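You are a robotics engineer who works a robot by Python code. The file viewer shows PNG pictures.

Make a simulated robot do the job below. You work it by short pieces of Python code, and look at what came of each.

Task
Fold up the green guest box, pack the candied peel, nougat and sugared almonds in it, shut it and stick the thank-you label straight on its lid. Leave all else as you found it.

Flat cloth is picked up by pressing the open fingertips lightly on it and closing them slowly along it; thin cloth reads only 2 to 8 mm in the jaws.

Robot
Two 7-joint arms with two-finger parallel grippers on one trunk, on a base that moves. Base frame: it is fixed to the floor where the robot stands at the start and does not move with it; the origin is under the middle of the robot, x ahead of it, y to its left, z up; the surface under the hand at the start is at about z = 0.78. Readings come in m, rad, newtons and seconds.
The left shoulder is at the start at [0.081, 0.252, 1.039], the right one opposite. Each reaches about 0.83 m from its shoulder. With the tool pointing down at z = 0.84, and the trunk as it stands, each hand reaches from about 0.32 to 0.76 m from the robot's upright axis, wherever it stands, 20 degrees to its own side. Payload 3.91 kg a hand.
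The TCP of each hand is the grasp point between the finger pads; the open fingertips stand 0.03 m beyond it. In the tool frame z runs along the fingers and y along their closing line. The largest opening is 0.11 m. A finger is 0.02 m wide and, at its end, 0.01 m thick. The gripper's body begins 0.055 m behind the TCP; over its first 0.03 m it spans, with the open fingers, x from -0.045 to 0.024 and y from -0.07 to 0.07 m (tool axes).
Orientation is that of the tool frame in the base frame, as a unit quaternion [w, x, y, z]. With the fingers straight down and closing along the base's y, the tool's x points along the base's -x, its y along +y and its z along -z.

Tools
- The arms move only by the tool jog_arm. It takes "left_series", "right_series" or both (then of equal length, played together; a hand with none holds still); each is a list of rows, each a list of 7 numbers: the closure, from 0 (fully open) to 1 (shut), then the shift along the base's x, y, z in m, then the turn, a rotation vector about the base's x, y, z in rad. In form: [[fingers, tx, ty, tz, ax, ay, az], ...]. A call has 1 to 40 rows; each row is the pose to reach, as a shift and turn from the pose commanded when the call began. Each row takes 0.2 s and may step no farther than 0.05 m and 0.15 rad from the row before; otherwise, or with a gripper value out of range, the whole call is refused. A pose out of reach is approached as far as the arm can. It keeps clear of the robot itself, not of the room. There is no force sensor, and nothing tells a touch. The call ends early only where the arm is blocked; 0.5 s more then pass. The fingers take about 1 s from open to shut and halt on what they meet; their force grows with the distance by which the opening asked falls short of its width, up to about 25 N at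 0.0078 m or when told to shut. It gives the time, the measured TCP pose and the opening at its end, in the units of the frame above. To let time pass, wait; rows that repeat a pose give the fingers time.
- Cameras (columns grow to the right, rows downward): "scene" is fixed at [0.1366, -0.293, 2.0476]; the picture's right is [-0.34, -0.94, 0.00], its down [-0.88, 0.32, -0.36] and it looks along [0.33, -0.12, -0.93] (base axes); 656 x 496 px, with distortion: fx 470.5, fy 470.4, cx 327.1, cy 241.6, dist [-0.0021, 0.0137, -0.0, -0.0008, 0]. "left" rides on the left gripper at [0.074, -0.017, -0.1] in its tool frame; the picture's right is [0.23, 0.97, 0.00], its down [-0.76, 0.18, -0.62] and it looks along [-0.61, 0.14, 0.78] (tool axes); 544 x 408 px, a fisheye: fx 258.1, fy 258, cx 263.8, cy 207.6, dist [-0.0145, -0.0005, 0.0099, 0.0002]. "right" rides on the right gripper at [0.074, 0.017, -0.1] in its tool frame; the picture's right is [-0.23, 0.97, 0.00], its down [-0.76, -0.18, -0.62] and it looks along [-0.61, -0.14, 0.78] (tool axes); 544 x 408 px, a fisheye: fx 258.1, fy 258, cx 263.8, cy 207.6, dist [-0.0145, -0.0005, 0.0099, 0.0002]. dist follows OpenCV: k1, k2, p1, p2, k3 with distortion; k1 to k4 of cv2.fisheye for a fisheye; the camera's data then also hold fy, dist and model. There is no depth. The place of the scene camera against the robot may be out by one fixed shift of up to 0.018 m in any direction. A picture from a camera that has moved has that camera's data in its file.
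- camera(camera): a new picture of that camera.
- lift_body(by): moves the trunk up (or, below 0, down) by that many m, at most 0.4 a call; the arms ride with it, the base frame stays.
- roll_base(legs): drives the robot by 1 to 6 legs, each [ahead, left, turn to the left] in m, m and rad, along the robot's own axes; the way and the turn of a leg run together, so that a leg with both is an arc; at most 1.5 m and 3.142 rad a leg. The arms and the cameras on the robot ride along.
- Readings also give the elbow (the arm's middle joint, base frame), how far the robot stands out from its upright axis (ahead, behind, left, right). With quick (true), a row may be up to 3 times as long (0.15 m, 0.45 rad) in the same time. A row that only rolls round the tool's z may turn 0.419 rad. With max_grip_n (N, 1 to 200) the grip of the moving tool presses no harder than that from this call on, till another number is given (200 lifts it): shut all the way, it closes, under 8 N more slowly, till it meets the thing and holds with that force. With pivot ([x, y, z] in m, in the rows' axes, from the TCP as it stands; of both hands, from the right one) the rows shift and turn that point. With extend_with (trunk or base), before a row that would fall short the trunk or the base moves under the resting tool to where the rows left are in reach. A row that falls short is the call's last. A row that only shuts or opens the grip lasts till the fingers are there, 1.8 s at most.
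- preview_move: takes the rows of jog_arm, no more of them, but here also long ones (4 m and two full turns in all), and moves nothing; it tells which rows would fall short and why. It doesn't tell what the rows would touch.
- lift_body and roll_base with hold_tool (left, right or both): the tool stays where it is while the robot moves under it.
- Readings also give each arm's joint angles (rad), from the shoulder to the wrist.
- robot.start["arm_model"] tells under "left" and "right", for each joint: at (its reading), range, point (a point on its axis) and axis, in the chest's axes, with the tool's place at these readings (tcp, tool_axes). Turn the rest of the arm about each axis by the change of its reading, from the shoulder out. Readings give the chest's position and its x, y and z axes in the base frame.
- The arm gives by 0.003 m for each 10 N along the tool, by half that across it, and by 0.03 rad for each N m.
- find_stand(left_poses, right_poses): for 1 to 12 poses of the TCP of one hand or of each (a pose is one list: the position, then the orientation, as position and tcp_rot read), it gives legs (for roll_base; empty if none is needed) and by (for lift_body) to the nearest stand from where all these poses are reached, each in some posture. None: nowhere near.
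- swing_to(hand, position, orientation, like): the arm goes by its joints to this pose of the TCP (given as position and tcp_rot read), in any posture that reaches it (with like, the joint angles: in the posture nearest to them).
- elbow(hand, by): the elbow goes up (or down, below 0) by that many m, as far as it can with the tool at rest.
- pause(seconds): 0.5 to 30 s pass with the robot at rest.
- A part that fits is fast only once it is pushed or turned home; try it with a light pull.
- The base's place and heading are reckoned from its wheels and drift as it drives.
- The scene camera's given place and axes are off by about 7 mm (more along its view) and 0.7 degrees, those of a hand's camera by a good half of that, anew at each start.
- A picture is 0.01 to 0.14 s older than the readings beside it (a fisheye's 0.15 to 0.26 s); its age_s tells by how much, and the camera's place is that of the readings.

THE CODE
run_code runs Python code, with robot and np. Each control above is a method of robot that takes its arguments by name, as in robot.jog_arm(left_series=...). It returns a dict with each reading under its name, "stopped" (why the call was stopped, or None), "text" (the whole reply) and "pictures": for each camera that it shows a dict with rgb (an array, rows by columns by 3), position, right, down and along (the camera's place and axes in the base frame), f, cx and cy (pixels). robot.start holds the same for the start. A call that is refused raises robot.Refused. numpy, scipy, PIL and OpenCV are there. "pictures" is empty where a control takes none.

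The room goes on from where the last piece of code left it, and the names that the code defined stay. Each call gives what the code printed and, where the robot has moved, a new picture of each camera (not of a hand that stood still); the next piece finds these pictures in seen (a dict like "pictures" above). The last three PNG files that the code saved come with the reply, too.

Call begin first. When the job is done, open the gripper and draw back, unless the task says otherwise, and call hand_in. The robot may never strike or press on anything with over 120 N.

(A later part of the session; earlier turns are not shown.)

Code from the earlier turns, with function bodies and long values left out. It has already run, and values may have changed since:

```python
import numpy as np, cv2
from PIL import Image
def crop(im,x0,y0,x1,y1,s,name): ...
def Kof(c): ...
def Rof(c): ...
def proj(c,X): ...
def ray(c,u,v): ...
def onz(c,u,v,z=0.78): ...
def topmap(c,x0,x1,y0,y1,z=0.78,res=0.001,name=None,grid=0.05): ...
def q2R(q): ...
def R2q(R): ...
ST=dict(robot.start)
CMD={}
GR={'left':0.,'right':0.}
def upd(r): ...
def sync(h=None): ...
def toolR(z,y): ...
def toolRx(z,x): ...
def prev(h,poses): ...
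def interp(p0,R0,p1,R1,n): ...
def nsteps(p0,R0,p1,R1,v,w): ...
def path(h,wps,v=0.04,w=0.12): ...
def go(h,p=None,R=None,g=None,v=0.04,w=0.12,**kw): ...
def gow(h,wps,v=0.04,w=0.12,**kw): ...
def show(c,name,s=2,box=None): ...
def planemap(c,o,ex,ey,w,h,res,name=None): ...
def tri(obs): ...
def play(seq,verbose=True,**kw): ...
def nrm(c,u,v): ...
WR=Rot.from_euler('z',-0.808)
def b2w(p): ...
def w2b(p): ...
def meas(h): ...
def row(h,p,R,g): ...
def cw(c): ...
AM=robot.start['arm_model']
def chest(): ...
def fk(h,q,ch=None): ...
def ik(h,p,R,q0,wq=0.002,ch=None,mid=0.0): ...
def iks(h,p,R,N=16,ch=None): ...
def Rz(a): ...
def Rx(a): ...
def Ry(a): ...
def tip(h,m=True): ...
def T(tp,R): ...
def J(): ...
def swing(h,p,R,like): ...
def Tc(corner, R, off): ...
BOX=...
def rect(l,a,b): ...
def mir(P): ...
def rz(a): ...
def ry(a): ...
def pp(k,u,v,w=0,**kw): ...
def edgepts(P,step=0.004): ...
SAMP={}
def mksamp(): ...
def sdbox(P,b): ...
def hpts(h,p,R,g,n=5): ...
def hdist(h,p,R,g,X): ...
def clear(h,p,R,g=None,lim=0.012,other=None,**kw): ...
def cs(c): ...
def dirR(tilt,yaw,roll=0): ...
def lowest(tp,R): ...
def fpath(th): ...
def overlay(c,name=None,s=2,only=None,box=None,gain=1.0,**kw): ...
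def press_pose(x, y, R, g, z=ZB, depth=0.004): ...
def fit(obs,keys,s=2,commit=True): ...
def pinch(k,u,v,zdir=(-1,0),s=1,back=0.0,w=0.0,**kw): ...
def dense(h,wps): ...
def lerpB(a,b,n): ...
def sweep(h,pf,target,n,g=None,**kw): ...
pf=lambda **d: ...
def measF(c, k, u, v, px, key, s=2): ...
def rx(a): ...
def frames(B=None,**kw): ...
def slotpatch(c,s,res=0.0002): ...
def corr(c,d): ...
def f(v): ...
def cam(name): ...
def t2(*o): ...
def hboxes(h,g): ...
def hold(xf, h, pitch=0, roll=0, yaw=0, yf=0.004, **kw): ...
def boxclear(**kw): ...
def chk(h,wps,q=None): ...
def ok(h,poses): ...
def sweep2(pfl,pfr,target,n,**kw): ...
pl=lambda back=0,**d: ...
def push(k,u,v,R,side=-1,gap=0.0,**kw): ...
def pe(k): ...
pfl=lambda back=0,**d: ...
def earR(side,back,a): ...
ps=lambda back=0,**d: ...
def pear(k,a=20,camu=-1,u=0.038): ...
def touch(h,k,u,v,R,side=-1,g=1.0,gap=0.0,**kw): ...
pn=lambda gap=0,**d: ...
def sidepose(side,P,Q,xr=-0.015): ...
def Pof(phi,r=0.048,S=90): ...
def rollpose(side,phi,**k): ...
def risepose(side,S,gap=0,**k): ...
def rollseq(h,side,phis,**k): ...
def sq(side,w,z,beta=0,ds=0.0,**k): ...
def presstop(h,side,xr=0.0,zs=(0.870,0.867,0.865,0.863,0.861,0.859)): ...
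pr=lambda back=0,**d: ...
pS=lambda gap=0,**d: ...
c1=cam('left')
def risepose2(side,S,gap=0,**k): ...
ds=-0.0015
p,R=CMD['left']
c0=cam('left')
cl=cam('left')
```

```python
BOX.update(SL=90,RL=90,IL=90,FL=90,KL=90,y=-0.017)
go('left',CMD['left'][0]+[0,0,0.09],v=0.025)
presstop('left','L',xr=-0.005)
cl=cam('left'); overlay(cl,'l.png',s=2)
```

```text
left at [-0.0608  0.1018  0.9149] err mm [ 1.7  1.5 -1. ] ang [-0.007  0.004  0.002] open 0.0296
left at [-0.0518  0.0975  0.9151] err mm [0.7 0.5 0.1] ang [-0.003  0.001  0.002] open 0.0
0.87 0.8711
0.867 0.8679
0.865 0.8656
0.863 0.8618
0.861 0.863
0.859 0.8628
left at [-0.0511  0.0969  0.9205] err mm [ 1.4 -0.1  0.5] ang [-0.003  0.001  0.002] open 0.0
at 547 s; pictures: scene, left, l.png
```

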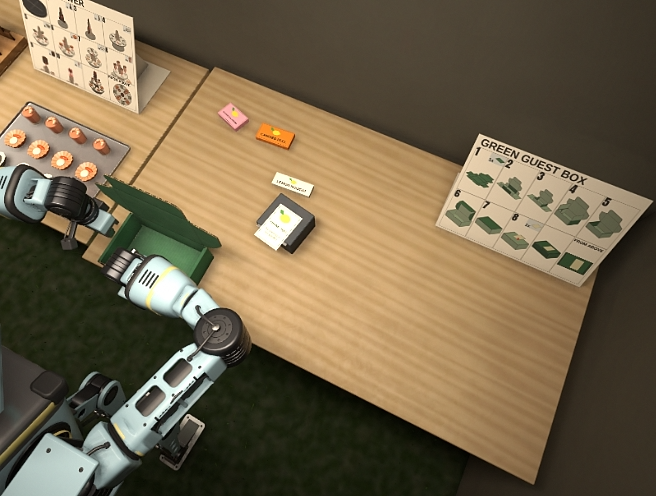

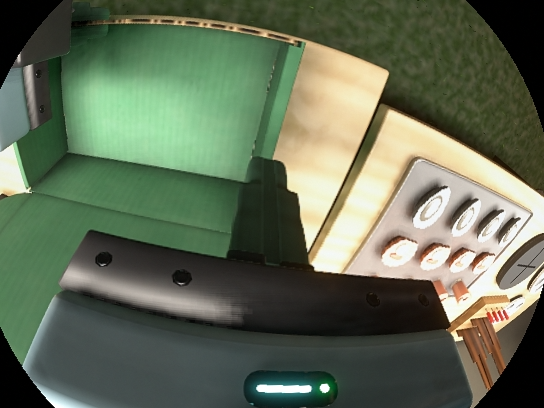

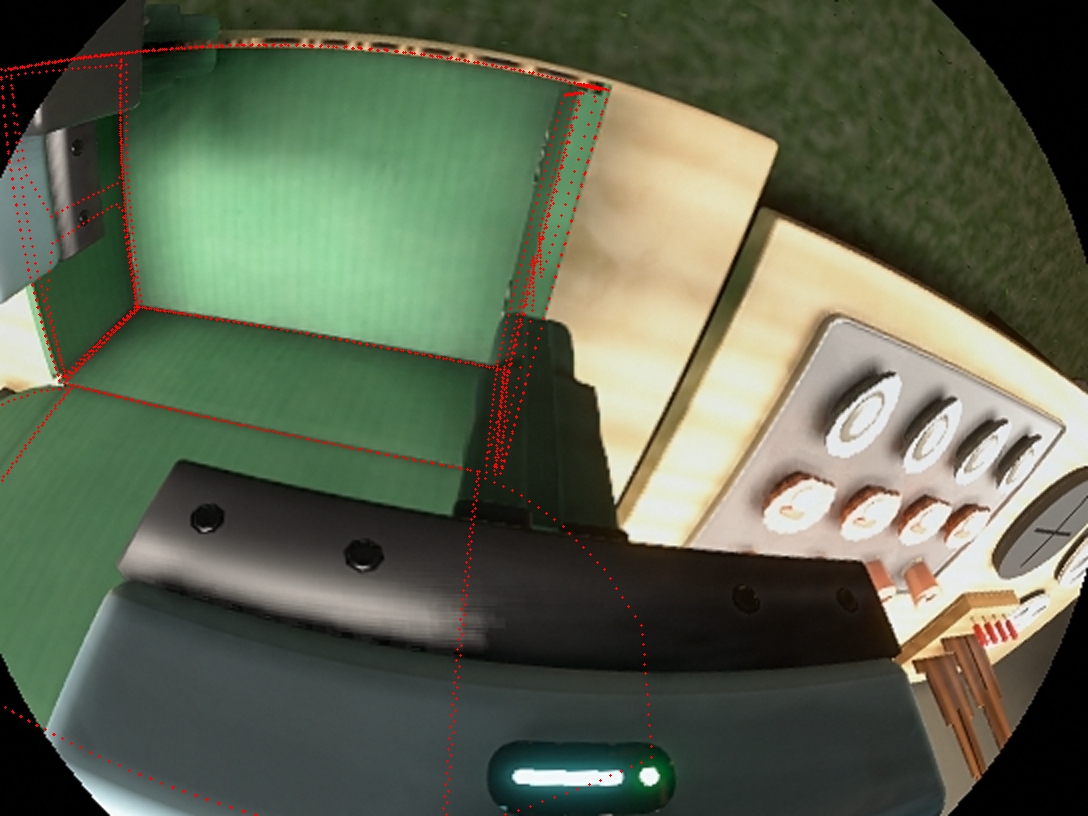

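```python
go('right',g=1-0.02/0.11); play({'right':[(*CMD['right'],GR['right'])]*3})
go('right',CMD['right'][0]+[0,0,0.085],v=0.03)
go('right',[-0.15,-0.33,0.98],dirR(0,45),v=0.04)
# left cam looks into the box
R=dirR(10,0); go('left',[-0.07,-0.02,0.99],R,0.0,v=0.03)
cl=cam('left'); overlay(cl,'l.png',s=2); show(cl,'l0.png',2)
print(ST['stands out'],ST['chest position'],ST['chest axes'],ST['robot x, y, heading'])
```

```text
right at [-0.1252 -0.0609  0.8409] err mm [-0.2 -0.9 -0.5] ang [0.004 0.    0.002] open 0.0194
right at [-0.1251 -0.0608  0.841 ] err mm [-0.1 -0.8 -0.4] ang [0.005 0.002 0.002] open 0.0194
right at [-0.1261 -0.0608  0.9261] err mm [-1.1 -0.8 -0.3] ang [0.004 0.    0.002] open 0.0194
right at [-0.1519 -0.3315  0.9789] err mm [-1.9 -1.5 -1.1] ang [ 0.001 -0.007  0.003] open 0.0194
left at [-0.0695 -0.0188  0.9891] err mm [ 0.5  1.2 -0.9] ang [-0.001  0.002  0.001] open 0.1095
[0.513, 0.29, 0.359, 0.62] [0.3554, 0.3371, 1.1461] [[0.6115, -0.6513, -0.4493], [0.729, 0.6845, 0.0], [0.3076, -0.3276, 0.8934]] [0.3263, 0.3666, -0.817]
at 553 s; pictures: scene, right, left, l.png, l0.png
```

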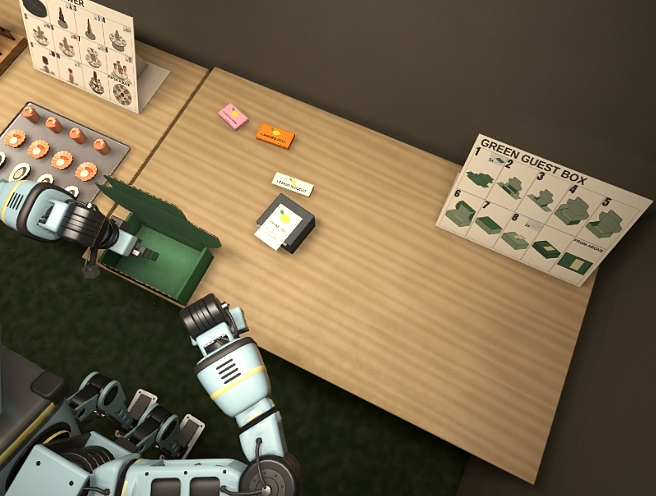

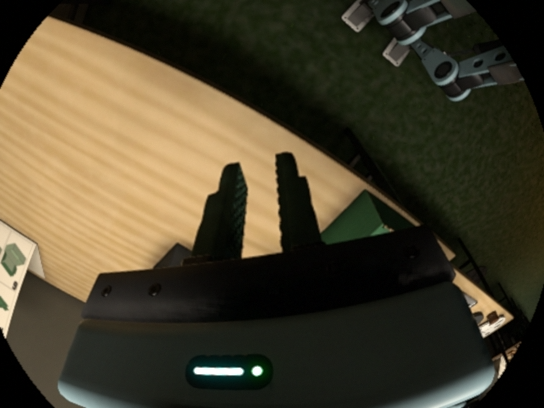

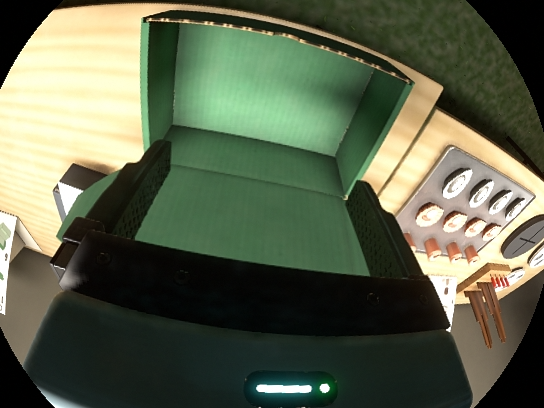

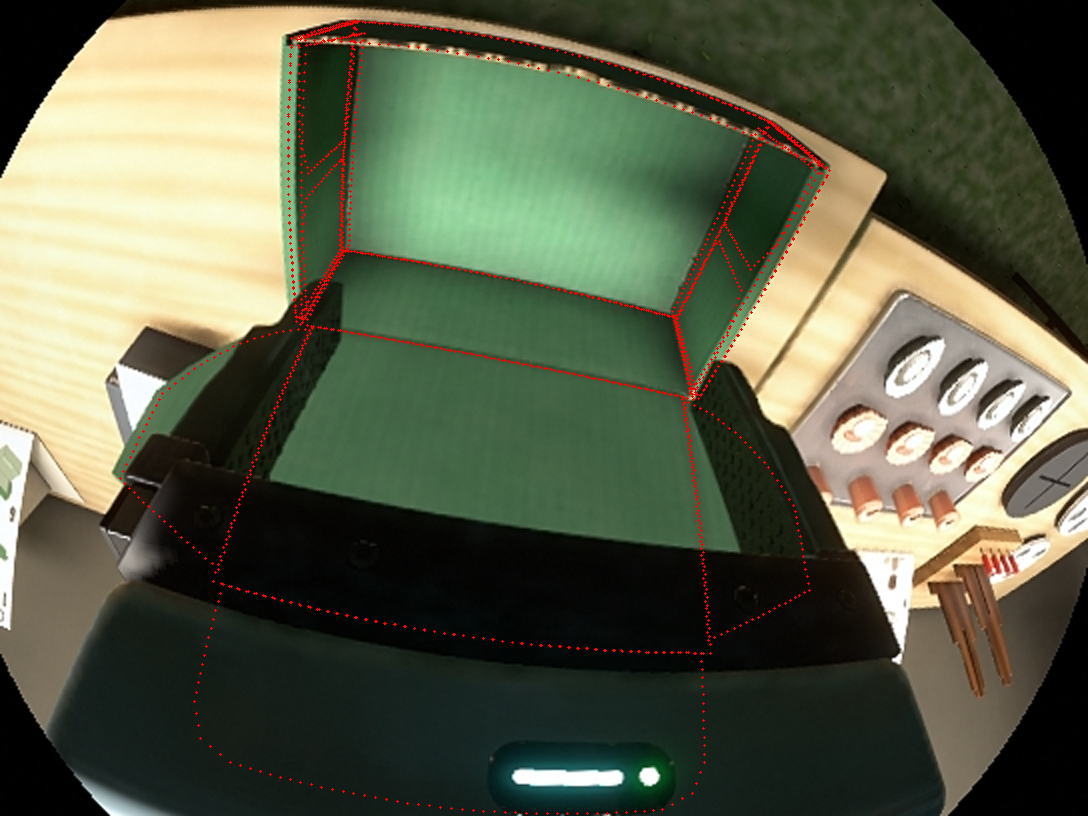

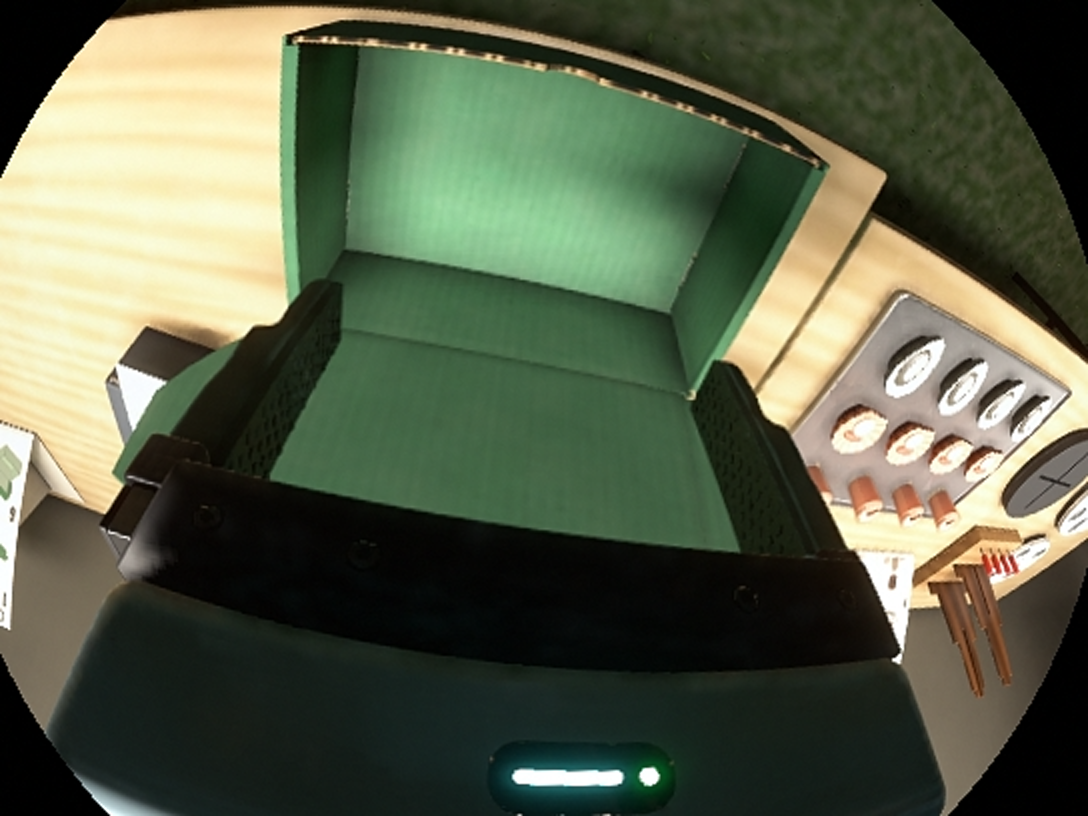

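```python
views=[]
for y,yaw in ((0.02,55),(-0.05,-55)):
    R=dirR(8,yaw); p=np.array([-0.06,y,0.905])
    print(clear('left',p,R,0.0,lim=0.02), ok('left',[(p,R)]))
    views.append((p,R))
```

```text
{'F': (14.7, 'tip+')} True
{'F': (14.7, 'tip-')} True
at 553 s; pictures: scene
```

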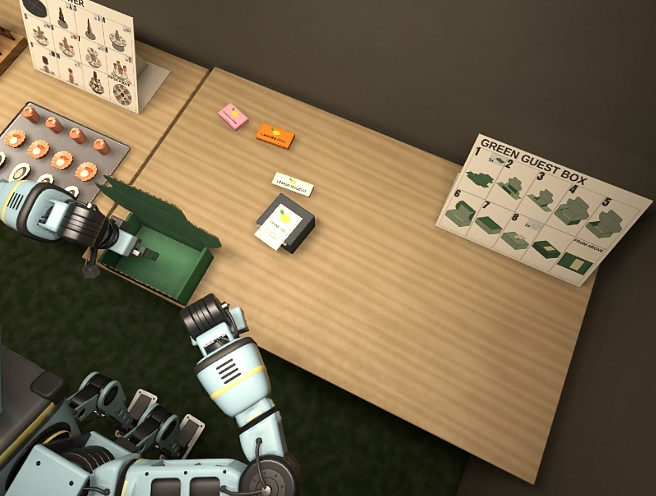

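```python
ims=[];cv_=[]
for (p,R),sg in zip(views,(1,-1)):
    gow('left',[(p+[0,0,0.03],R),(p+[0,0,0.005],R)],v=0.03)
    c=cam('left'); cv_.append(c)
    o=pp('base',-0.08,sg*0.095,0.0014)
    ims.append(planemap(c,o,[1,0,0],[0,sg,0],0.16,0.04,0.0002))
    go('left',p+[0,0,0.03])
im=np.vstack(ims); Image.fromarray(np.clip(im*1.5,0,255).astype(np.uint8)).save('feet.png')
show(cv_[0],'a.png',2); show(cv_[1],'b.png',2)
```

```text
left at [-0.0582  0.0202  0.9113] err mm [1.8 0.2 1.3] ang [-0.005 -0.001 -0.002] open 0.1095
left at [-0.0585  0.021   0.9367] err mm [1.5 1.  1.7] ang [-0.007 -0.003 -0.002] open 0.1095
left at [-0.0579 -0.0498  0.9098] err mm [ 2.1  0.2 -0.2] ang [ 0.002  0.002 -0.004] open 0.1095
left at [-0.058  -0.0487  0.9351] err mm [2.  1.3 0.1] ang [ 0.002  0.002 -0.002] open 0.1095
at 561 s; pictures: scene, left, feet.png, a.png, b.png
```

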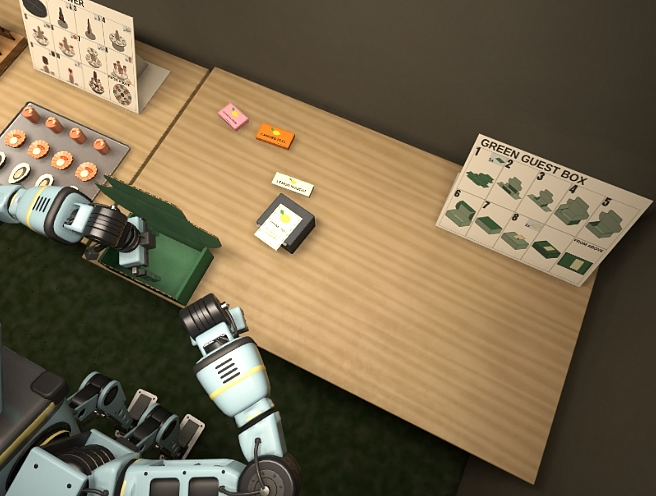

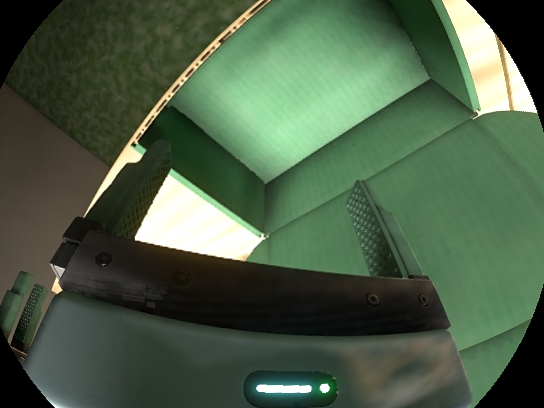

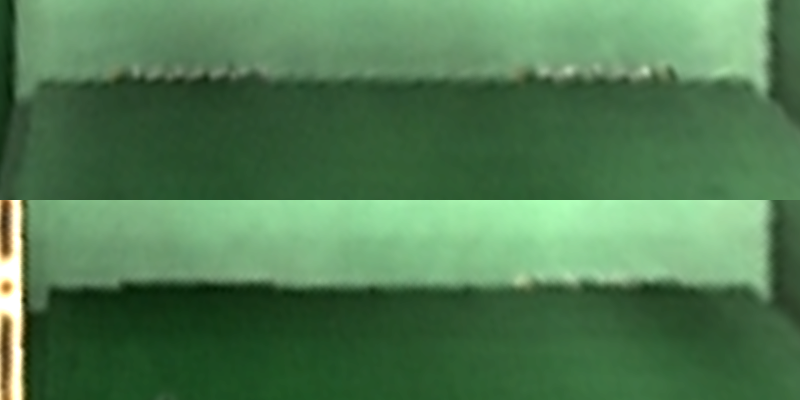

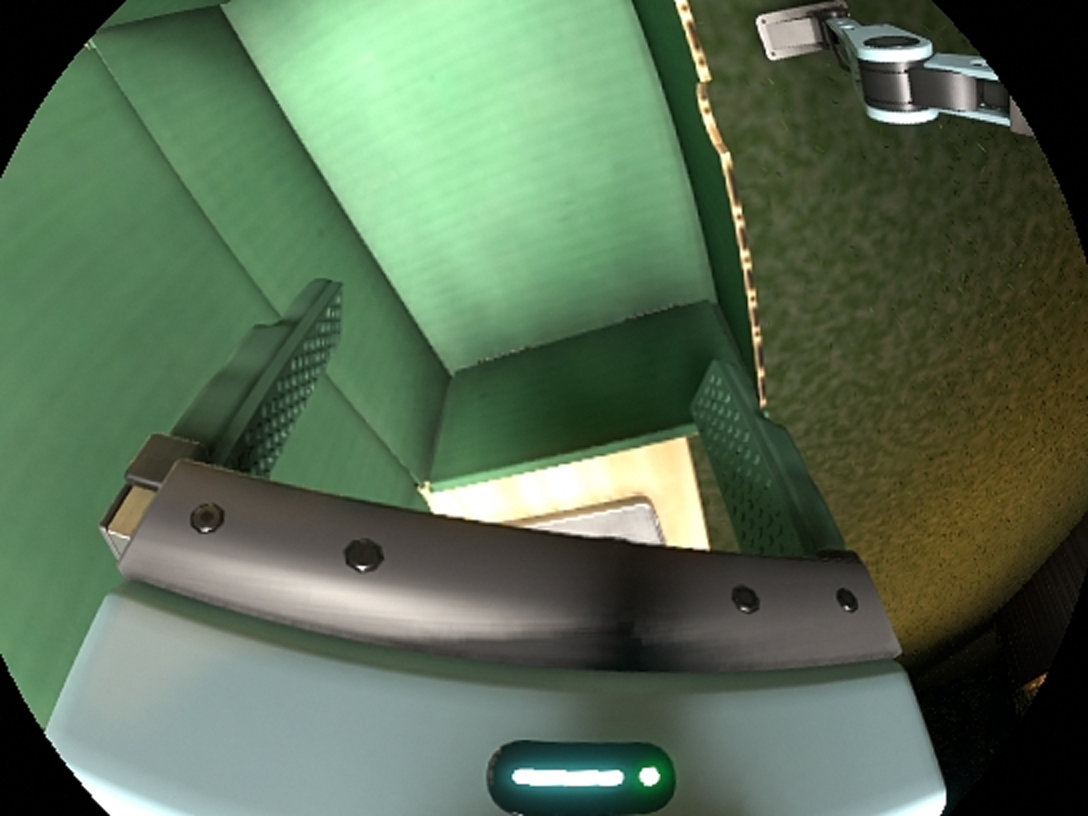

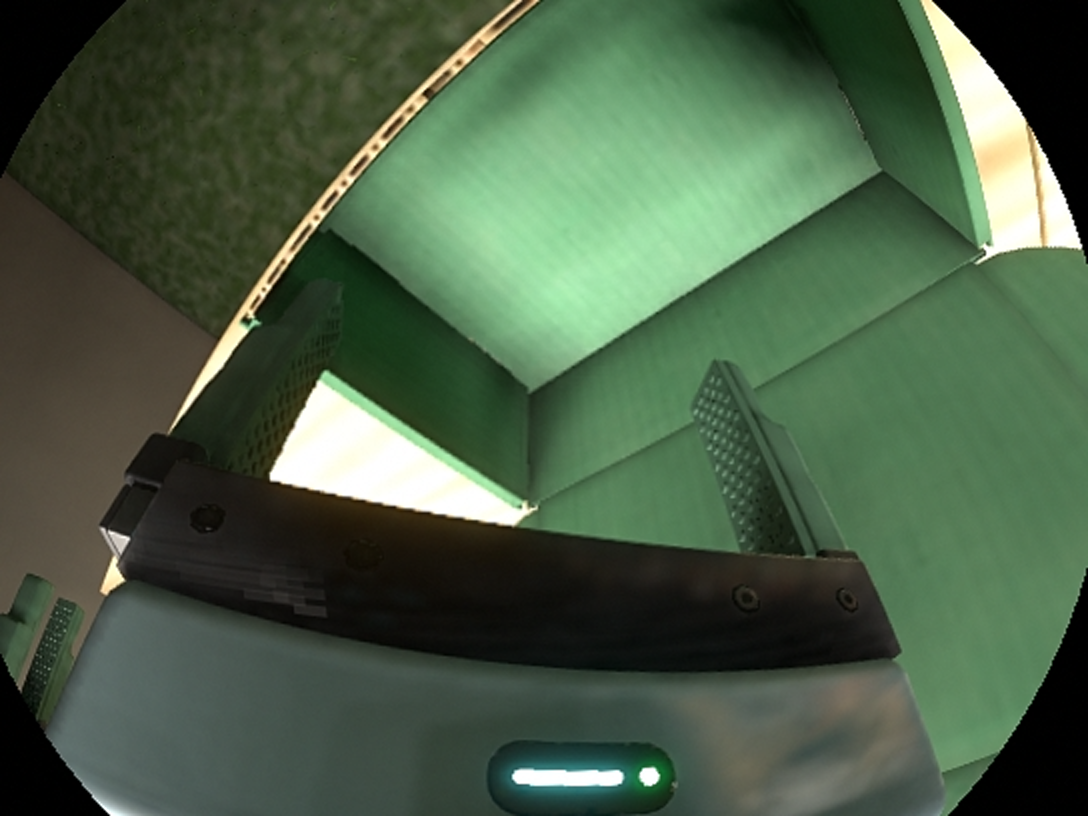

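```python
go('left',[-0.12,0.12,1.0],dirR(0,-30),v=0.04)
def pose7(p,R): return [float(a) for a in w2b(p)]+R2q(WR*R)
SW={'alm':np.array([0.465,0.045,0.80]),'peel':np.array([0.46,-0.105,0.80]),'nou':np.array([0.335,-0.235,0.80])}
for k,p in SW.items():
    for h in ('left','right'):
        for tilt in (0,30):
            R=dirR(tilt,0)*Rz(90 if h=='left' else -90)
            r=robot.find_stand(**{h+'_poses':[pose7(p+[0,0,0.015],R),pose7(p+[0,0,0.1],R)]})
            print(k,h,tilt,r['text'][:230].replace('\n',' '))
c=cam('scene'); show(c,'s.png',3,box=(0,300,330,496))
```

```text
left at [-0.1189  0.1205  0.9999] err mm [ 1.1  0.5 -0.1] ang [-0.003  0.006 -0.001] open 0.1095
alm left 0 legs: [[0.375, -0.375, 0.0], [0.0, 0.0, -0.524]] by: 0.0
alm left 30 legs: [[0.3, -0.15, 0.0], [0.0, 0.0, -0.262]] by: 0.0
alm right 0 legs: [[0.225, -0.075, 0.0], [0.0, 0.0, 1.571]] by: -0.1
alm right 30 legs: [[0.15, 0.075, 0.0], [0.0, 0.0, 1.047]] by: -0.1
peel left 0 legs: [[0.375, -0.375, 0.0], [0.0, 0.0, -0.262]] by: 0.0
peel left 30 legs: [[0.375, -0.3, 0.0]] by: 0.0
peel right 0 legs: [[0.3, -0.15, 0.0], [0.0, 0.0, 1.047]] by: 0.0
peel right 30 legs: [[0.375, -0.15, 0.0], [0.0, 0.0, 0.524]] by: 0.0
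nou left 0 legs: [[0.375, -0.3, 0.0]] by: 0.0
nou left 30 legs: [[0.3, -0.225, 0.0]] by: 0.0
nou right 0 legs: [[0.3, -0.15, 0.0], [0.0, 0.0, 0.262]] by: 0.0
nou right 30 legs: [[0.225, -0.075, 0.0]] by: -0.1
at 562 s; pictures: scene, left, s.png
```

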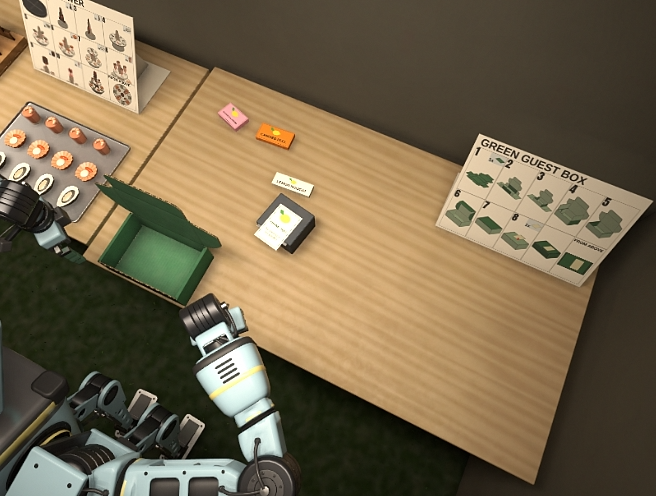

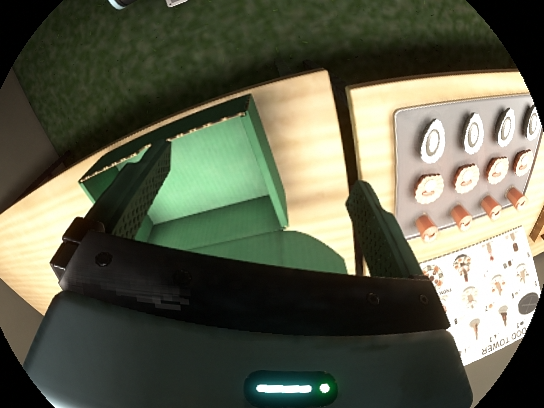

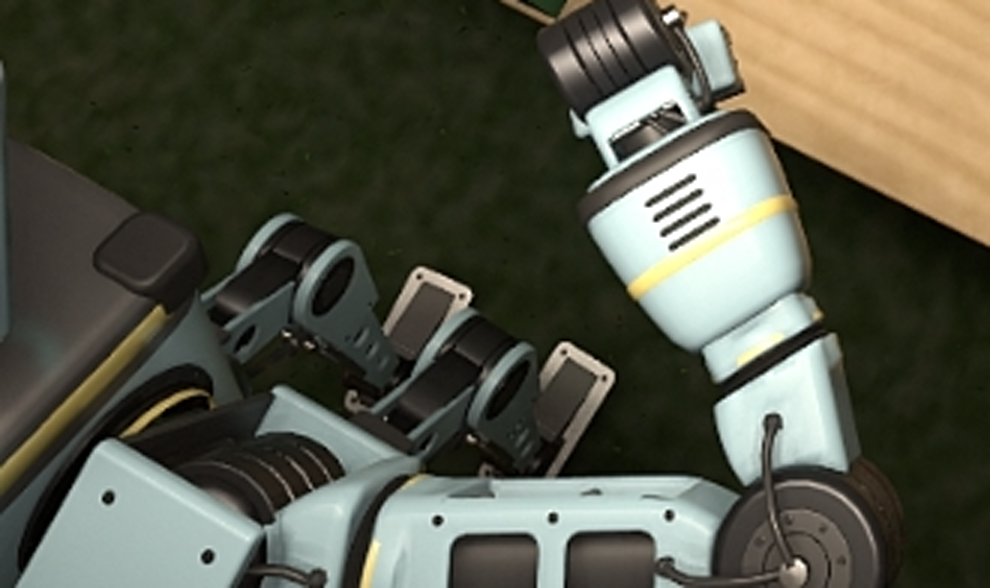

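```python
print(b2w(ST['chest position']))
q0=np.array(ST['left_joint angles']); print(q0)
best=[]
camoff=np.array([0.074,-0.017,-0.1]); 
rt=np.array([0.23,0.97,0]); dn=np.array([-0.76,0.18,-0.62]); al=np.array([-0.61,0.14,0.78])
tg=np.array([-0.42,-0.02,0.75])
for p in ([-0.3,0.35,0.92],[-0.25,0.3,0.95],[-0.35,0.4,0.85]):
  for tilt in (30,45,60):
    for yaw in (-60,-90,-120,-150):
      for roll in (-60,0,60):
        R=dirR(tilt,yaw,roll); p=np.array(p)
        d=R.inv().apply(tg-(p+R.apply(camoff))); d/=np.linalg.norm(d)
        th=np.arccos(d@al); uv=np.array([d@rt,d@dn]); uv=uv/np.linalg.norm(uv)*th*258+[264,208]
        if 100<uv[0]<440 and 70<uv[1]<150:
            q,e,a,pts=ik('left',p,R,q0)
            if e<0.002 and a<0.02: best.append((np.linalg.norm(q-q0),p,tilt,yaw,roll,np.round(uv),np.round(q,2),np.round(pts[3],2)))
best.sort(key=lambda a:a[0])
for b in best[:8]: print(b)
```

```text
[-0.5008 -0.0171  1.1442]
[ 2.03   0.661 -1.382  2.047  1.653 -1.735  0.876]
(np.float64(1.6466486403910132), array([-0.25,  0.3 ,  0.95]), 30, -120, 60, array([159., 122.]), array([ 1.91,  1.57, -1.51,  2.31,  2.04, -1.41, -0.36]), array([-0.45,  0.57,  1.13]))
(np.float64(1.856157159420846), array([-0.25,  0.3 ,  0.95]), 45, -120, 60, array([209.,  97.]), array([ 1.86,  1.57, -1.56,  2.17,  2.27, -1.41, -0.56]), array([-0.45,  0.57,  1.13]))
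(np.float64(2.0663511172070077), array([-0.25,  0.3 ,  0.95]), 60, -120, 60, array([262.,  79.]), array([ 1.77,  1.54, -1.58,  2.04,  2.49, -1.45, -0.74]), array([-0.44,  0.57,  1.12]))
(np.float64(2.1034379341872684), array([-0.3 ,  0.35,  0.92]), 45, -120, 60, array([205., 134.]), array([ 1.96,  1.77, -1.78,  2.18,  2.21, -1.46, -0.75]), array([-0.51,  0.57,  1.13]))
(np.float64(2.2715245292591235), array([-0.3 ,  0.35,  0.92]), 60, -120, 60, array([255., 114.]), array([ 1.89,  1.7 , -1.82,  2.04,  2.43, -1.51, -0.91]), array([-0.49,  0.57,  1.13]))
(np.float64(2.404752581142299), array([-0.35,  0.4 ,  0.85]), 45, -90, 60, array([139.,  85.]), array([ 2.18,  2.16, -2.15,  2.14,  2.06, -1.28, -0.72]), array([-0.64,  0.53,  1.1 ]))
(np.float64(2.6046286811435837), array([-0.25,  0.3 ,  0.95]), 45, -90, 0, array([166., 104.]), array([ 2.14,  1.81, -1.84,  2.33,  2.17, -1.12, -1.25]), array([-0.53,  0.57,  1.12]))
(np.float64(2.7463914681710633), array([-0.25,  0.3 ,  0.95]), 45, -120, 0, array([257., 128.]), array([ 1.86,  1.57, -1.56,  2.17,  2.27, -1.41, -1.6 ]), array([-0.45,  0.57,  1.13]))
at 562 s; pictures: none, as the robot has not moved
```

```python
wp=[([-0.25,0.25,1.0],dirR(10,-60,10)),([-0.25,0.3,0.95],dirR(45,-120,60))]
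print(ok('left',wp))
gow('left',wp,v=0.04)
c1=cam('left'); show(c1,'a.png',2)
```

```text
left hand would fall short: row 1, 2 (row 1: joint 4 at its end (1 is at the shoulder); short by 0.042 m and 0.087 rad; another posture of the arm reaches the last pose; with extend_with the robot looks for a place from which the rows are in reach)
False
STOPPED None
t: 563.3
left_position: [0.7243, 0.2964, 1.0007]
left_tcp_rot: [0.033, 0.717, 0.694, -0.058]
left_opening: 0.1095
left_joint angles: [1.962, 1.183, -1.264, 2.513, 1.707, -1.604, 0.55]
left_elbow: [0.8741, 0.5892, 1.1335]
left hand out of reach, approached as far as the arm can: row 4 (row 4: joint 4 at its end (1 is at the shoulder); short by 0.007 m and 0.017 rad)
right_position: [0.3709, -0.1323, 0.9787]
right_tcp_rot: [0.002, 0.009, 1.0, -0.003]
right_opening: 0.0194
right_joint angles: [2.192, 1.215, -1.639, 2.215, 1.653, -1.597, 0.201]
right_elbow: [0.065, -0.1555, 1.1562]
left joints allow a turn about the tool's z of: [3.491, -2.443]
trunk travel left (down, up): [-0.4, 0.114]
robot x, y, heading: [0.3263, 0.3666, -0.817]
stands out: [0.456, 0.291, 0.615, 0.621]
chest position: [0.3574, 0.3374, 1.1454]
chest axes: [[0.611, -0.6509, -0.4506], [0.7291, 0.6844, 0.0001], [0.3083, -0.3286, 0.8927]]
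Traceback (most recent call last):
  File "code113", line 3, in <module>
    gow('left',wp,v=0.04)
    ~~~^^^^^^^^^^^^^^^^^^
  File "code4", line 36, in gow
    return play({h:path(h,wps,v,w)},**kw)
  File "code8", line 14, in play
    raise RuntimeError('move ended early')
RuntimeError: move ended early
at 563 s; pictures: scene, left
```

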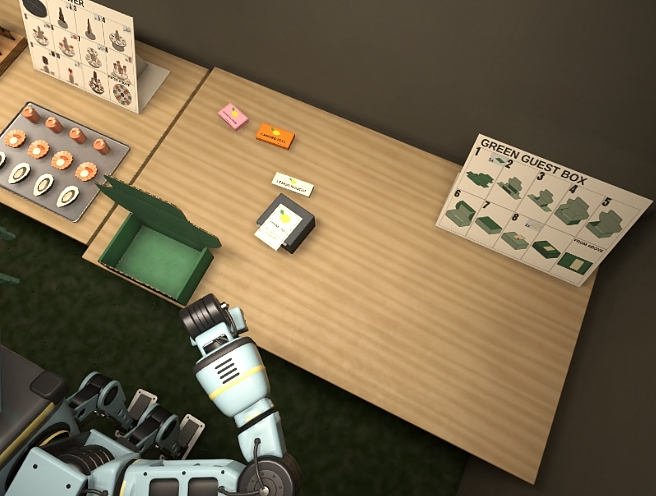

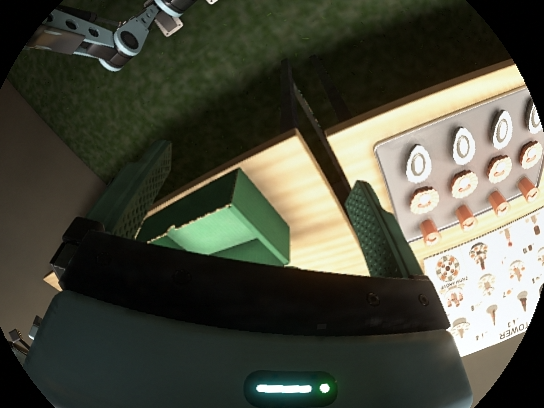

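```python
wp=[([-0.19,0.27,0.97],dirR(25,-110,50)),([-0.22,0.3,0.94],dirR(55,-125,60))]
if ok('left',wp):
    gow('left',wp,v=0.04)
    c1=cam('left'); show(c1,'a.png',2)
```

```text
left at [-0.2203  0.2996  0.9396] err mm [-0.3 -0.4 -0.4] ang [-0.    -0.004 -0.   ] open 0.1095
at 565 s; pictures: scene, left, a.png
```

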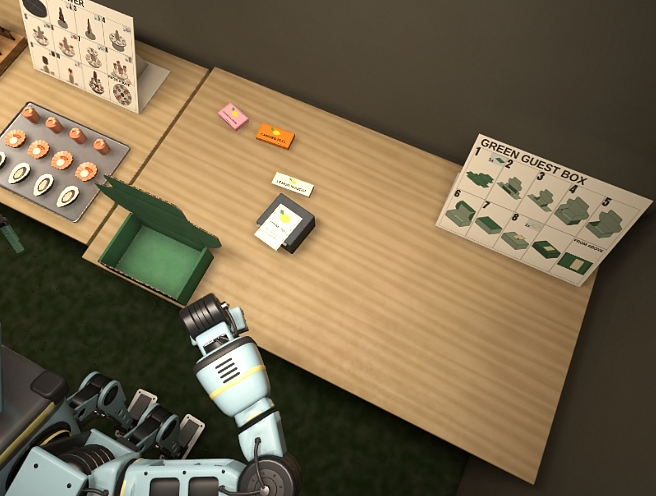

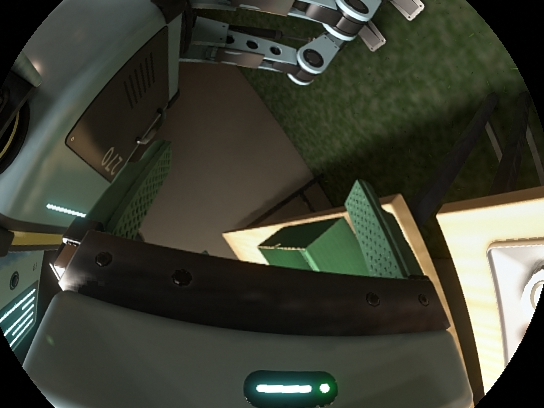

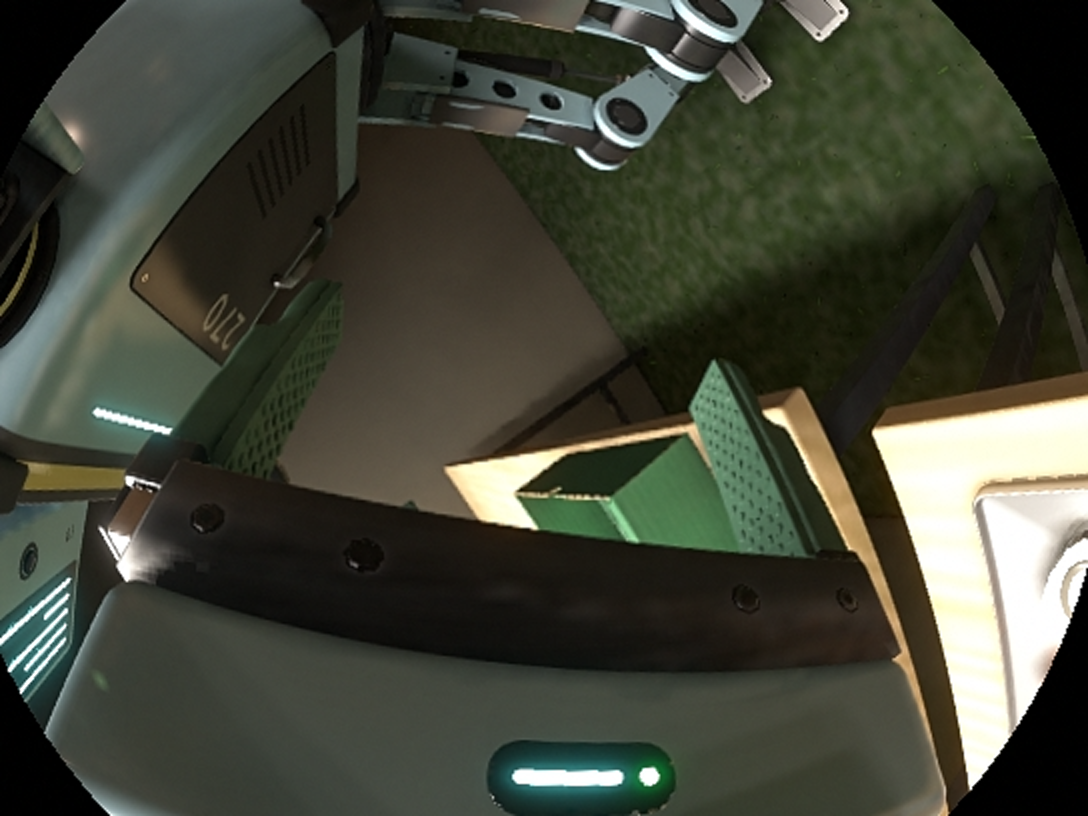

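```python
im=planemap(c1,[-0.8,-0.02,1.3],[1,0,0],[0,0,-1],1.0,1.3,0.0015)
im=np.clip(im*1.4,0,255).astype(np.uint8)
for x in np.arange(-0.8,0.2,0.1):
    for z in np.arange(0.1,1.3,0.1):
        cv2.drawMarker(im,(int((x+0.8)/0.0015),int((1.3-z)/0.0015)),(255,0,0),0,5,1)
    cv2.putText(im,'%.1f'%x,(int((x+0.8)/0.0015)-10,12),0,0.4,(255,255,0),1)
for z in np.arange(0.1,1.3,0.1): cv2.putText(im,'%.1f'%z,(0,int((1.3-z)/0.0015)),0,0.4,(255,255,0),1)
Image.fromarray(im).save('side.png')
for nm,(u,v) in dict(leg1=(985,188),leg2=(1048,188),legR=(640,355),toeL=(835,30),toeR=(760,92)).items():
    print(nm,onz(c1,u/2,v/2,0.0))
print(c1['position'])
```

```text
leg1 [-0.0844  0.1499  0.    ]
leg2 [-0.0413  0.2587 -0.    ]
legR [-0.0775 -1.1675  0.    ]
toeL [-0.4543  0.0747  0.    ]
toeR [-0.4625 -0.1544 -0.    ]
[-0.2252  0.4193  0.9773]
at 565 s; pictures: side.png
```

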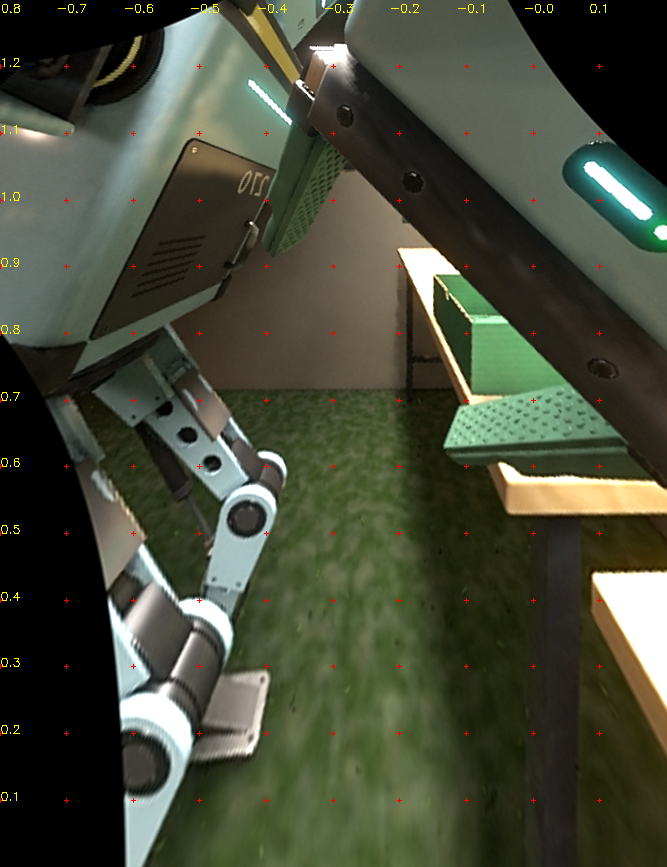

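```python
def robW():
    x,y,th=ST['robot x, y, heading']; p=b2w([x,y,0]); return p[0],p[1],np.degrees(th-WR.as_rotvec()[2])
print(robW())
def chest_at(x,y,th):
    x0,y0,t0=robW(); p,R=chest(); M=rz(th-t0)
    return np.array([x,y,0])+M@(p-np.array([x0,y0,0])),M@R
print(chest())
```

```text
(np.float64(-0.543639772164486), np.float64(-0.01794764945461329), np.float64(-0.515662015617735))
(array([-0.5011, -0.0154,  1.1454]), array([[ 0.8927,  0.0089,  0.4504],
       [-0.008 ,  1.    , -0.0039],
       [-0.4505, -0.0001,  0.8928]]))
at 565 s; pictures: none, as the robot has not moved
```

```python
def armclear(h,q,ch=None,**kw):
    a,B,pts,_=fk(h,q,ch); segs=[(pts[1],pts[3],0.06),(pts[3],pts[5],0.06),(pts[5],a-0.06*B[:,2],0.045)]
    X=np.vstack([SAMP[k]@Rk.T+o for k,(o,Rk) in frames(**kw).items()]); out=[]
    for p0,p1,r in segs:
        d=p1-p0; t=np.clip((X-p0)@d/(d@d),0,1); out.append(round(float(np.linalg.norm(X-p0-t[:,None]*d,axis=1).min()-r),3))
    return out
qr=np.array([1.6,0.9,-1.4,1.2,1.5,-1.3,0.5])
for st in [(-0.33,-0.25,60),(-0.32,-0.22,65),(-0.31,-0.2,75),(-0.31,-0.27,55)]:
    ch=chest_at(*st); print(st)
    for k,yaw,tilt in (('nou',4,0),('peel',4,0),('peel',4,15),('alm',-17,0),('alm',-17,20),('alm',-17,30)):
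        R=dirR(tilt,90+yaw); p=T([*SW[k][:2],0.786],R)
        q,e,a,pts=ik('right',p,R,qr,ch=ch); print(' ',k,tilt,np.round(q,2),round(e,3),round(a,2),'sh',np.round(pts[1],2),'elb',np.round(pts[3],2),armclear('right',q,ch))
print(AM['right']['range'])
```

```text
(-0.33, -0.25, 60)
  nou 0 [ 1.53  1.65 -1.49  1.79  1.51 -1.14 -0.43] 0.0 0.0 sh [-0.08 -0.32  1.14] elb [ 0.21 -0.48  1.14] [0.174, 0.226, 0.25]
  peel 0 [ 1.66  1.09 -1.38  0.92  1.52 -1.35 -0.77] 0.0 0.0 sh [-0.08 -0.32  1.14] elb [ 0.24 -0.31  1.07] [0.121, 0.193, 0.368]
  peel 15 [ 1.51  1.22 -1.25  1.02  1.72 -1.16 -0.87] 0.0 0.0 sh [-0.08 -0.32  1.14] elb [ 0.24 -0.36  1.07] [0.135, 0.216, 0.374]
  alm 0 [ 1.8   0.54 -1.39  0.19  1.47 -1.27 -0.58] 0.011 0.1 sh [-0.08 -0.32  1.14] elb [ 0.19 -0.14  1.07] [0.035, 0.079, 0.347]
  alm 20 [ 1.66  0.85 -1.28  0.71  1.56 -1.06 -0.44] 0.0 0.0 sh [-0.08 -0.32  1.14] elb [ 0.23 -0.24  1.05] [0.087, 0.147, 0.352]
  alm 30 [ 1.55  0.97 -1.22  0.91  1.6  -0.87 -0.41] 0.0 0.0 sh [-0.08 -0.32  1.14] elb [ 0.24 -0.29  1.05] [0.1, 0.164, 0.343]
(-0.32, -0.22, 65)
  nou 0 [ 1.52  1.86 -1.61  1.88  1.55 -1.02 -0.48] 0.0 0.0 sh [-0.07 -0.27  1.14] elb [ 0.2  -0.46  1.17] [0.143, 0.225, 0.25]
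  peel 0 [ 1.56  1.35 -1.38  1.16  1.59 -1.27 -0.72] 0.0 0.0 sh [-0.07 -0.27  1.14] elb [ 0.26 -0.32  1.1 ] [0.111, 0.216, 0.368]
  peel 15 [ 1.47  1.47 -1.38  1.21  1.87 -1.02 -0.88] 0.0 0.0 sh [-0.07 -0.27  1.14] elb [ 0.25 -0.36  1.11] [0.121, 0.235, 0.374]
  alm 0 [ 1.73  0.84 -1.39  0.53  1.51 -1.37 -0.46] 0.0 0.0 sh [-0.07 -0.27  1.14] elb [ 0.24 -0.15  1.07] [0.042, 0.129, 0.373]
  alm 20 [ 1.55  1.16 -1.28  1.05  1.59 -1.   -0.31] 0.0 0.0 sh [-0.07 -0.27  1.14] elb [ 0.26 -0.26  1.07] [0.09, 0.183, 0.352]
  alm 30 [ 1.44  1.25 -1.26  1.17  1.67 -0.76 -0.33] 0.0 0.0 sh [-0.07 -0.27  1.14] elb [ 0.26 -0.3   1.07] [0.098, 0.194, 0.343]
(-0.31, -0.2, 75)
  nou 0 [ 1.57  2.16 -1.83  1.94  1.6  -0.87 -0.59] 0.0 0.0 sh [-0.05 -0.21  1.14] elb [ 0.19 -0.42  1.2 ] [0.09, 0.22, 0.25]
  peel 0 [ 1.55  1.7  -1.59  1.34  1.76 -1.1  -0.74] 0.0 0.0 sh [-0.05 -0.21  1.14] elb [ 0.27 -0.3   1.14] [0.071, 0.231, 0.368]
  peel 15 [ 1.75  1.8  -1.83  1.35  2.02 -0.9  -0.98] 0.0 0.0 sh [-0.05 -0.21  1.14] elb [ 0.25 -0.34  1.14] [0.077, 0.242, 0.374]
  alm 0 [ 1.57  1.3  -1.36  1.    1.61 -1.29 -0.29] 0.0 0.0 sh [-0.05 -0.21  1.14] elb [ 0.28 -0.18  1.09] [0.032, 0.175, 0.373]
  alm 20 [ 1.49  1.53 -1.46  1.29  1.78 -0.81 -0.29] 0.0 0.0 sh [-0.05 -0.21  1.14] elb [ 0.28 -0.25  1.12] [0.057, 0.206, 0.352]
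  alm 30 [ 1.51  1.61 -1.58  1.38  1.92 -0.55 -0.39] 0.0 0.0 sh [-0.05 -0.21  1.14] elb [ 0.27 -0.28  1.13] [0.063, 0.216, 0.343]
(-0.31, -0.27, 55)
  nou 0 [ 1.55  1.47 -1.44  1.8   1.44 -1.24 -0.34] 0.0 0.0 sh [-0.07 -0.36  1.14] elb [ 0.23 -0.51  1.11] [0.194, 0.231, 0.25]
  peel 0 [ 1.72  0.91 -1.41  0.88  1.48 -1.37 -0.72] 0.0 0.0 sh [-0.07 -0.36  1.14] elb [ 0.25 -0.33  1.07] [0.14, 0.204, 0.368]
  peel 15 [ 1.59  1.06 -1.27  1.02  1.63 -1.19 -0.79] 0.0 0.0 sh [-0.07 -0.36  1.14] elb [ 0.25 -0.38  1.06] [0.157, 0.232, 0.374]
  alm 0 [ 1.8   0.39 -1.29  0.19  1.33 -1.24 -0.52] 0.017 0.15 sh [-0.07 -0.36  1.14] elb [ 0.19 -0.17  1.07] [0.06, 0.085, 0.338]
  alm 20 [ 1.72  0.64 -1.31  0.57  1.53 -1.07 -0.45] 0.0 0.0 sh [-0.07 -0.36  1.14] elb [ 0.23 -0.24  1.05] [0.098, 0.145, 0.352]
  alm 30 [ 1.62  0.79 -1.26  0.83  1.54 -0.89 -0.38] 0.0 0.0 sh [-0.07 -0.36  1.14] elb [ 0.24 -0.29  1.04] [0.116, 0.17, 0.343]
[[-1.15192, 2.96706], [-0.40143, 2.56563], [-2.56563, 2.56563], [0.03491, 2.51327], [-2.86234, 2.86234], [-2.00713, 2.00713], [-3.00197, 3.00197]]
at 565 s; pictures: none, as the robot has not moved
```

```python
wpl=[([-0.22,0.36,0.95],dirR(15,-80,30)),([-0.33,0.48,0.93],dirR(0,-90))]
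if ok('left',wpl):
    gow('left',wpl,v=0.04); c1=cam('left')
    topmap(c1,-2.0,0.2,-1.0,1.5,z=0.0,res=0.004,name='floorL.png',grid=0.25)
wpr=[([-0.25,-0.52,1.0],dirR(0,35)),([-0.42,-0.60,1.0],dirR(0,25))]
if ok('right',wpr):
    gow('right',wpr,v=0.04); c2=cam('right')
    topmap(c2,-2.0,0.2,-1.7,0.8,z=0.0,res=0.004,name='floorR.png',grid=0.25)
print(ST['stands out'],ST['right_joint angles'],b2w(ST['right_elbow']),b2w(ST['left_elbow']))
```

```text
left at [-0.3289  0.4791  0.9284] err mm [ 1.1 -0.9 -1.6] ang [ 0.004 -0.001 -0.   ] open 0.1095
right at [-0.4204 -0.6012  1.0003] err mm [-0.4 -1.2  0.3] ang [ 0.003 -0.005  0.006] open 0.0194
[0.35, 0.291, 0.61, 0.645] [2.056, 2.4, -1.388, 2.206, 1.679, -1.728, -0.639] [-0.7139 -0.5149  1.1379] [-0.6247  0.5317  1.191 ]
at 571 s; pictures: scene, right, left, floorL.png, floorR.png
```

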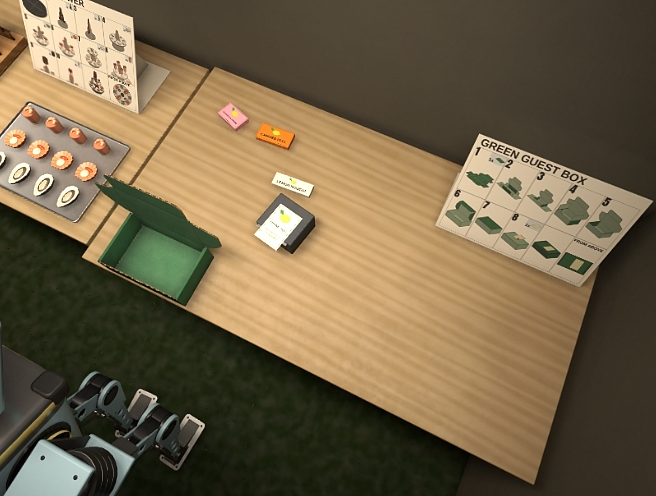

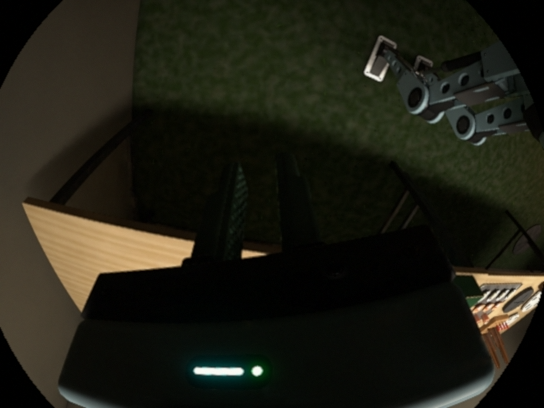

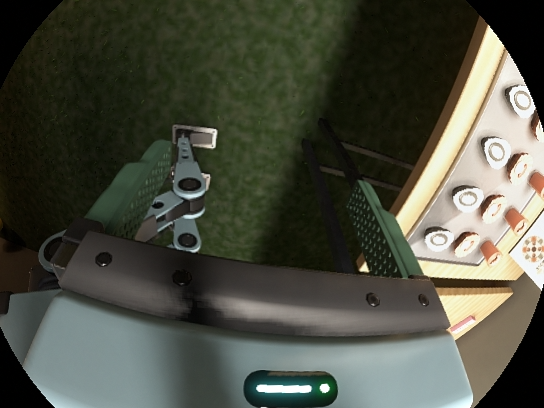

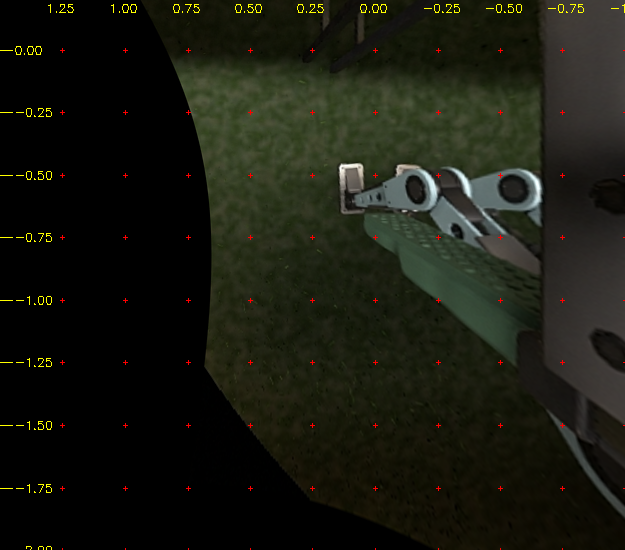

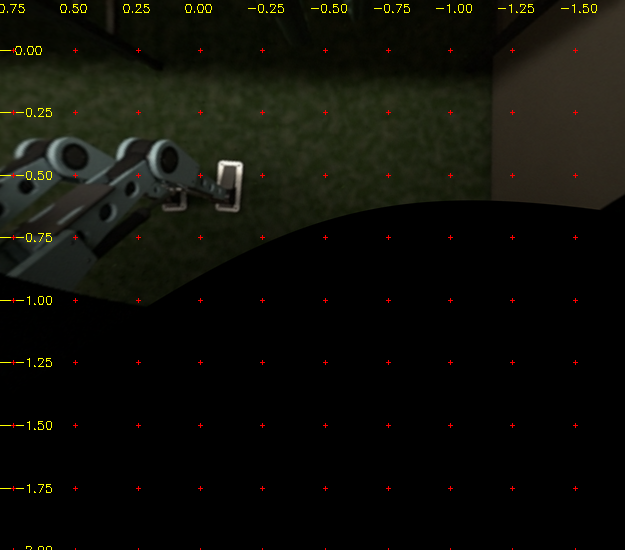

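```python
def drive(legs,**k):
    r=upd(robot.roll_base(legs=[[float(a) for a in l] for l in legs],**k)); sync()
    if r['stopped']: print('STOPPED',r['text'])
    print('robot',np.round(robW(),3),'L',meas('left')[0],'R',meas('right')[0]); return r
def legto(x,y):
    x0,y0,t=robW(); d=rz(-t)@np.array([x-x0,y-y0,0]); return [d[0],d[1],0]
def turnto(th): return [0,0,np.radians(th-robW()[2])]
go('left',[-0.30,0.40,1.0],dirR(0,-50),v=0.04)
drive([legto(-0.544,-0.235),turnto(65)])
drive([legto(-0.42,-0.235)])
c=cam('scene'); overlay(c,'s.png',s=2)
```

```text
STOPPED None
t: 572.7
left_position: [0.8042, 0.4908, 0.9887]
left_tcp_rot: [-0.003, 0.78, 0.625, 0.003]
left_opening: 0.1095
left_joint angles: [1.684, 1.99, -1.119, 2.513, 1.754, -1.534, -0.421]
left_elbow: [0.714, 0.7871, 1.1837]
left hand out of reach, approached as far as the arm can: row 6 (row 6: joint 4 at its end (1 is at the shoulder); short by 0.019 m and 0.122 rad)
right_position: [-0.0099, -0.1258, 1.0001]
right_tcp_rot: [0.002, 0.182, 0.983, -0.001]
right_opening: 0.0194
right_joint angles: [2.056, 2.398, -1.388, 2.206, 1.679, -1.73, -0.635]
right_elbow: [-0.1506, 0.1478, 1.1367]
left joints allow a turn about the tool's z of: [2.443, -3.491]
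trunk travel left (down, up): [-0.4, 0.114]
robot x, y, heading: [0.3264, 0.3666, -0.817]
stands out: [0.35, 0.291, 0.64, 0.645]
chest position: [0.3568, 0.336, 1.1444]
chest axes: [[0.6104, -0.6501, -0.4525], [0.729, 0.6845, 0.0001], [0.3097, -0.3299, 0.8918]]
Traceback (most recent call last):
  File "code119", line 8, in <module>
    go('left',[-0.30,0.40,1.0],dirR(0,-50),v=0.04)
    ~~^^^^^^^^^^^^^^^^^^^^^^^^^^^^^^^^^^^^^^^^^^^^
  File "code4", line 34, in go
    return play({h:path(h,[(p,R,g)],v,w)},**kw)
  File "code8", line 14, in play
    raise RuntimeError('move ended early')
RuntimeError: move ended early
at 573 s; pictures: scene, left
```

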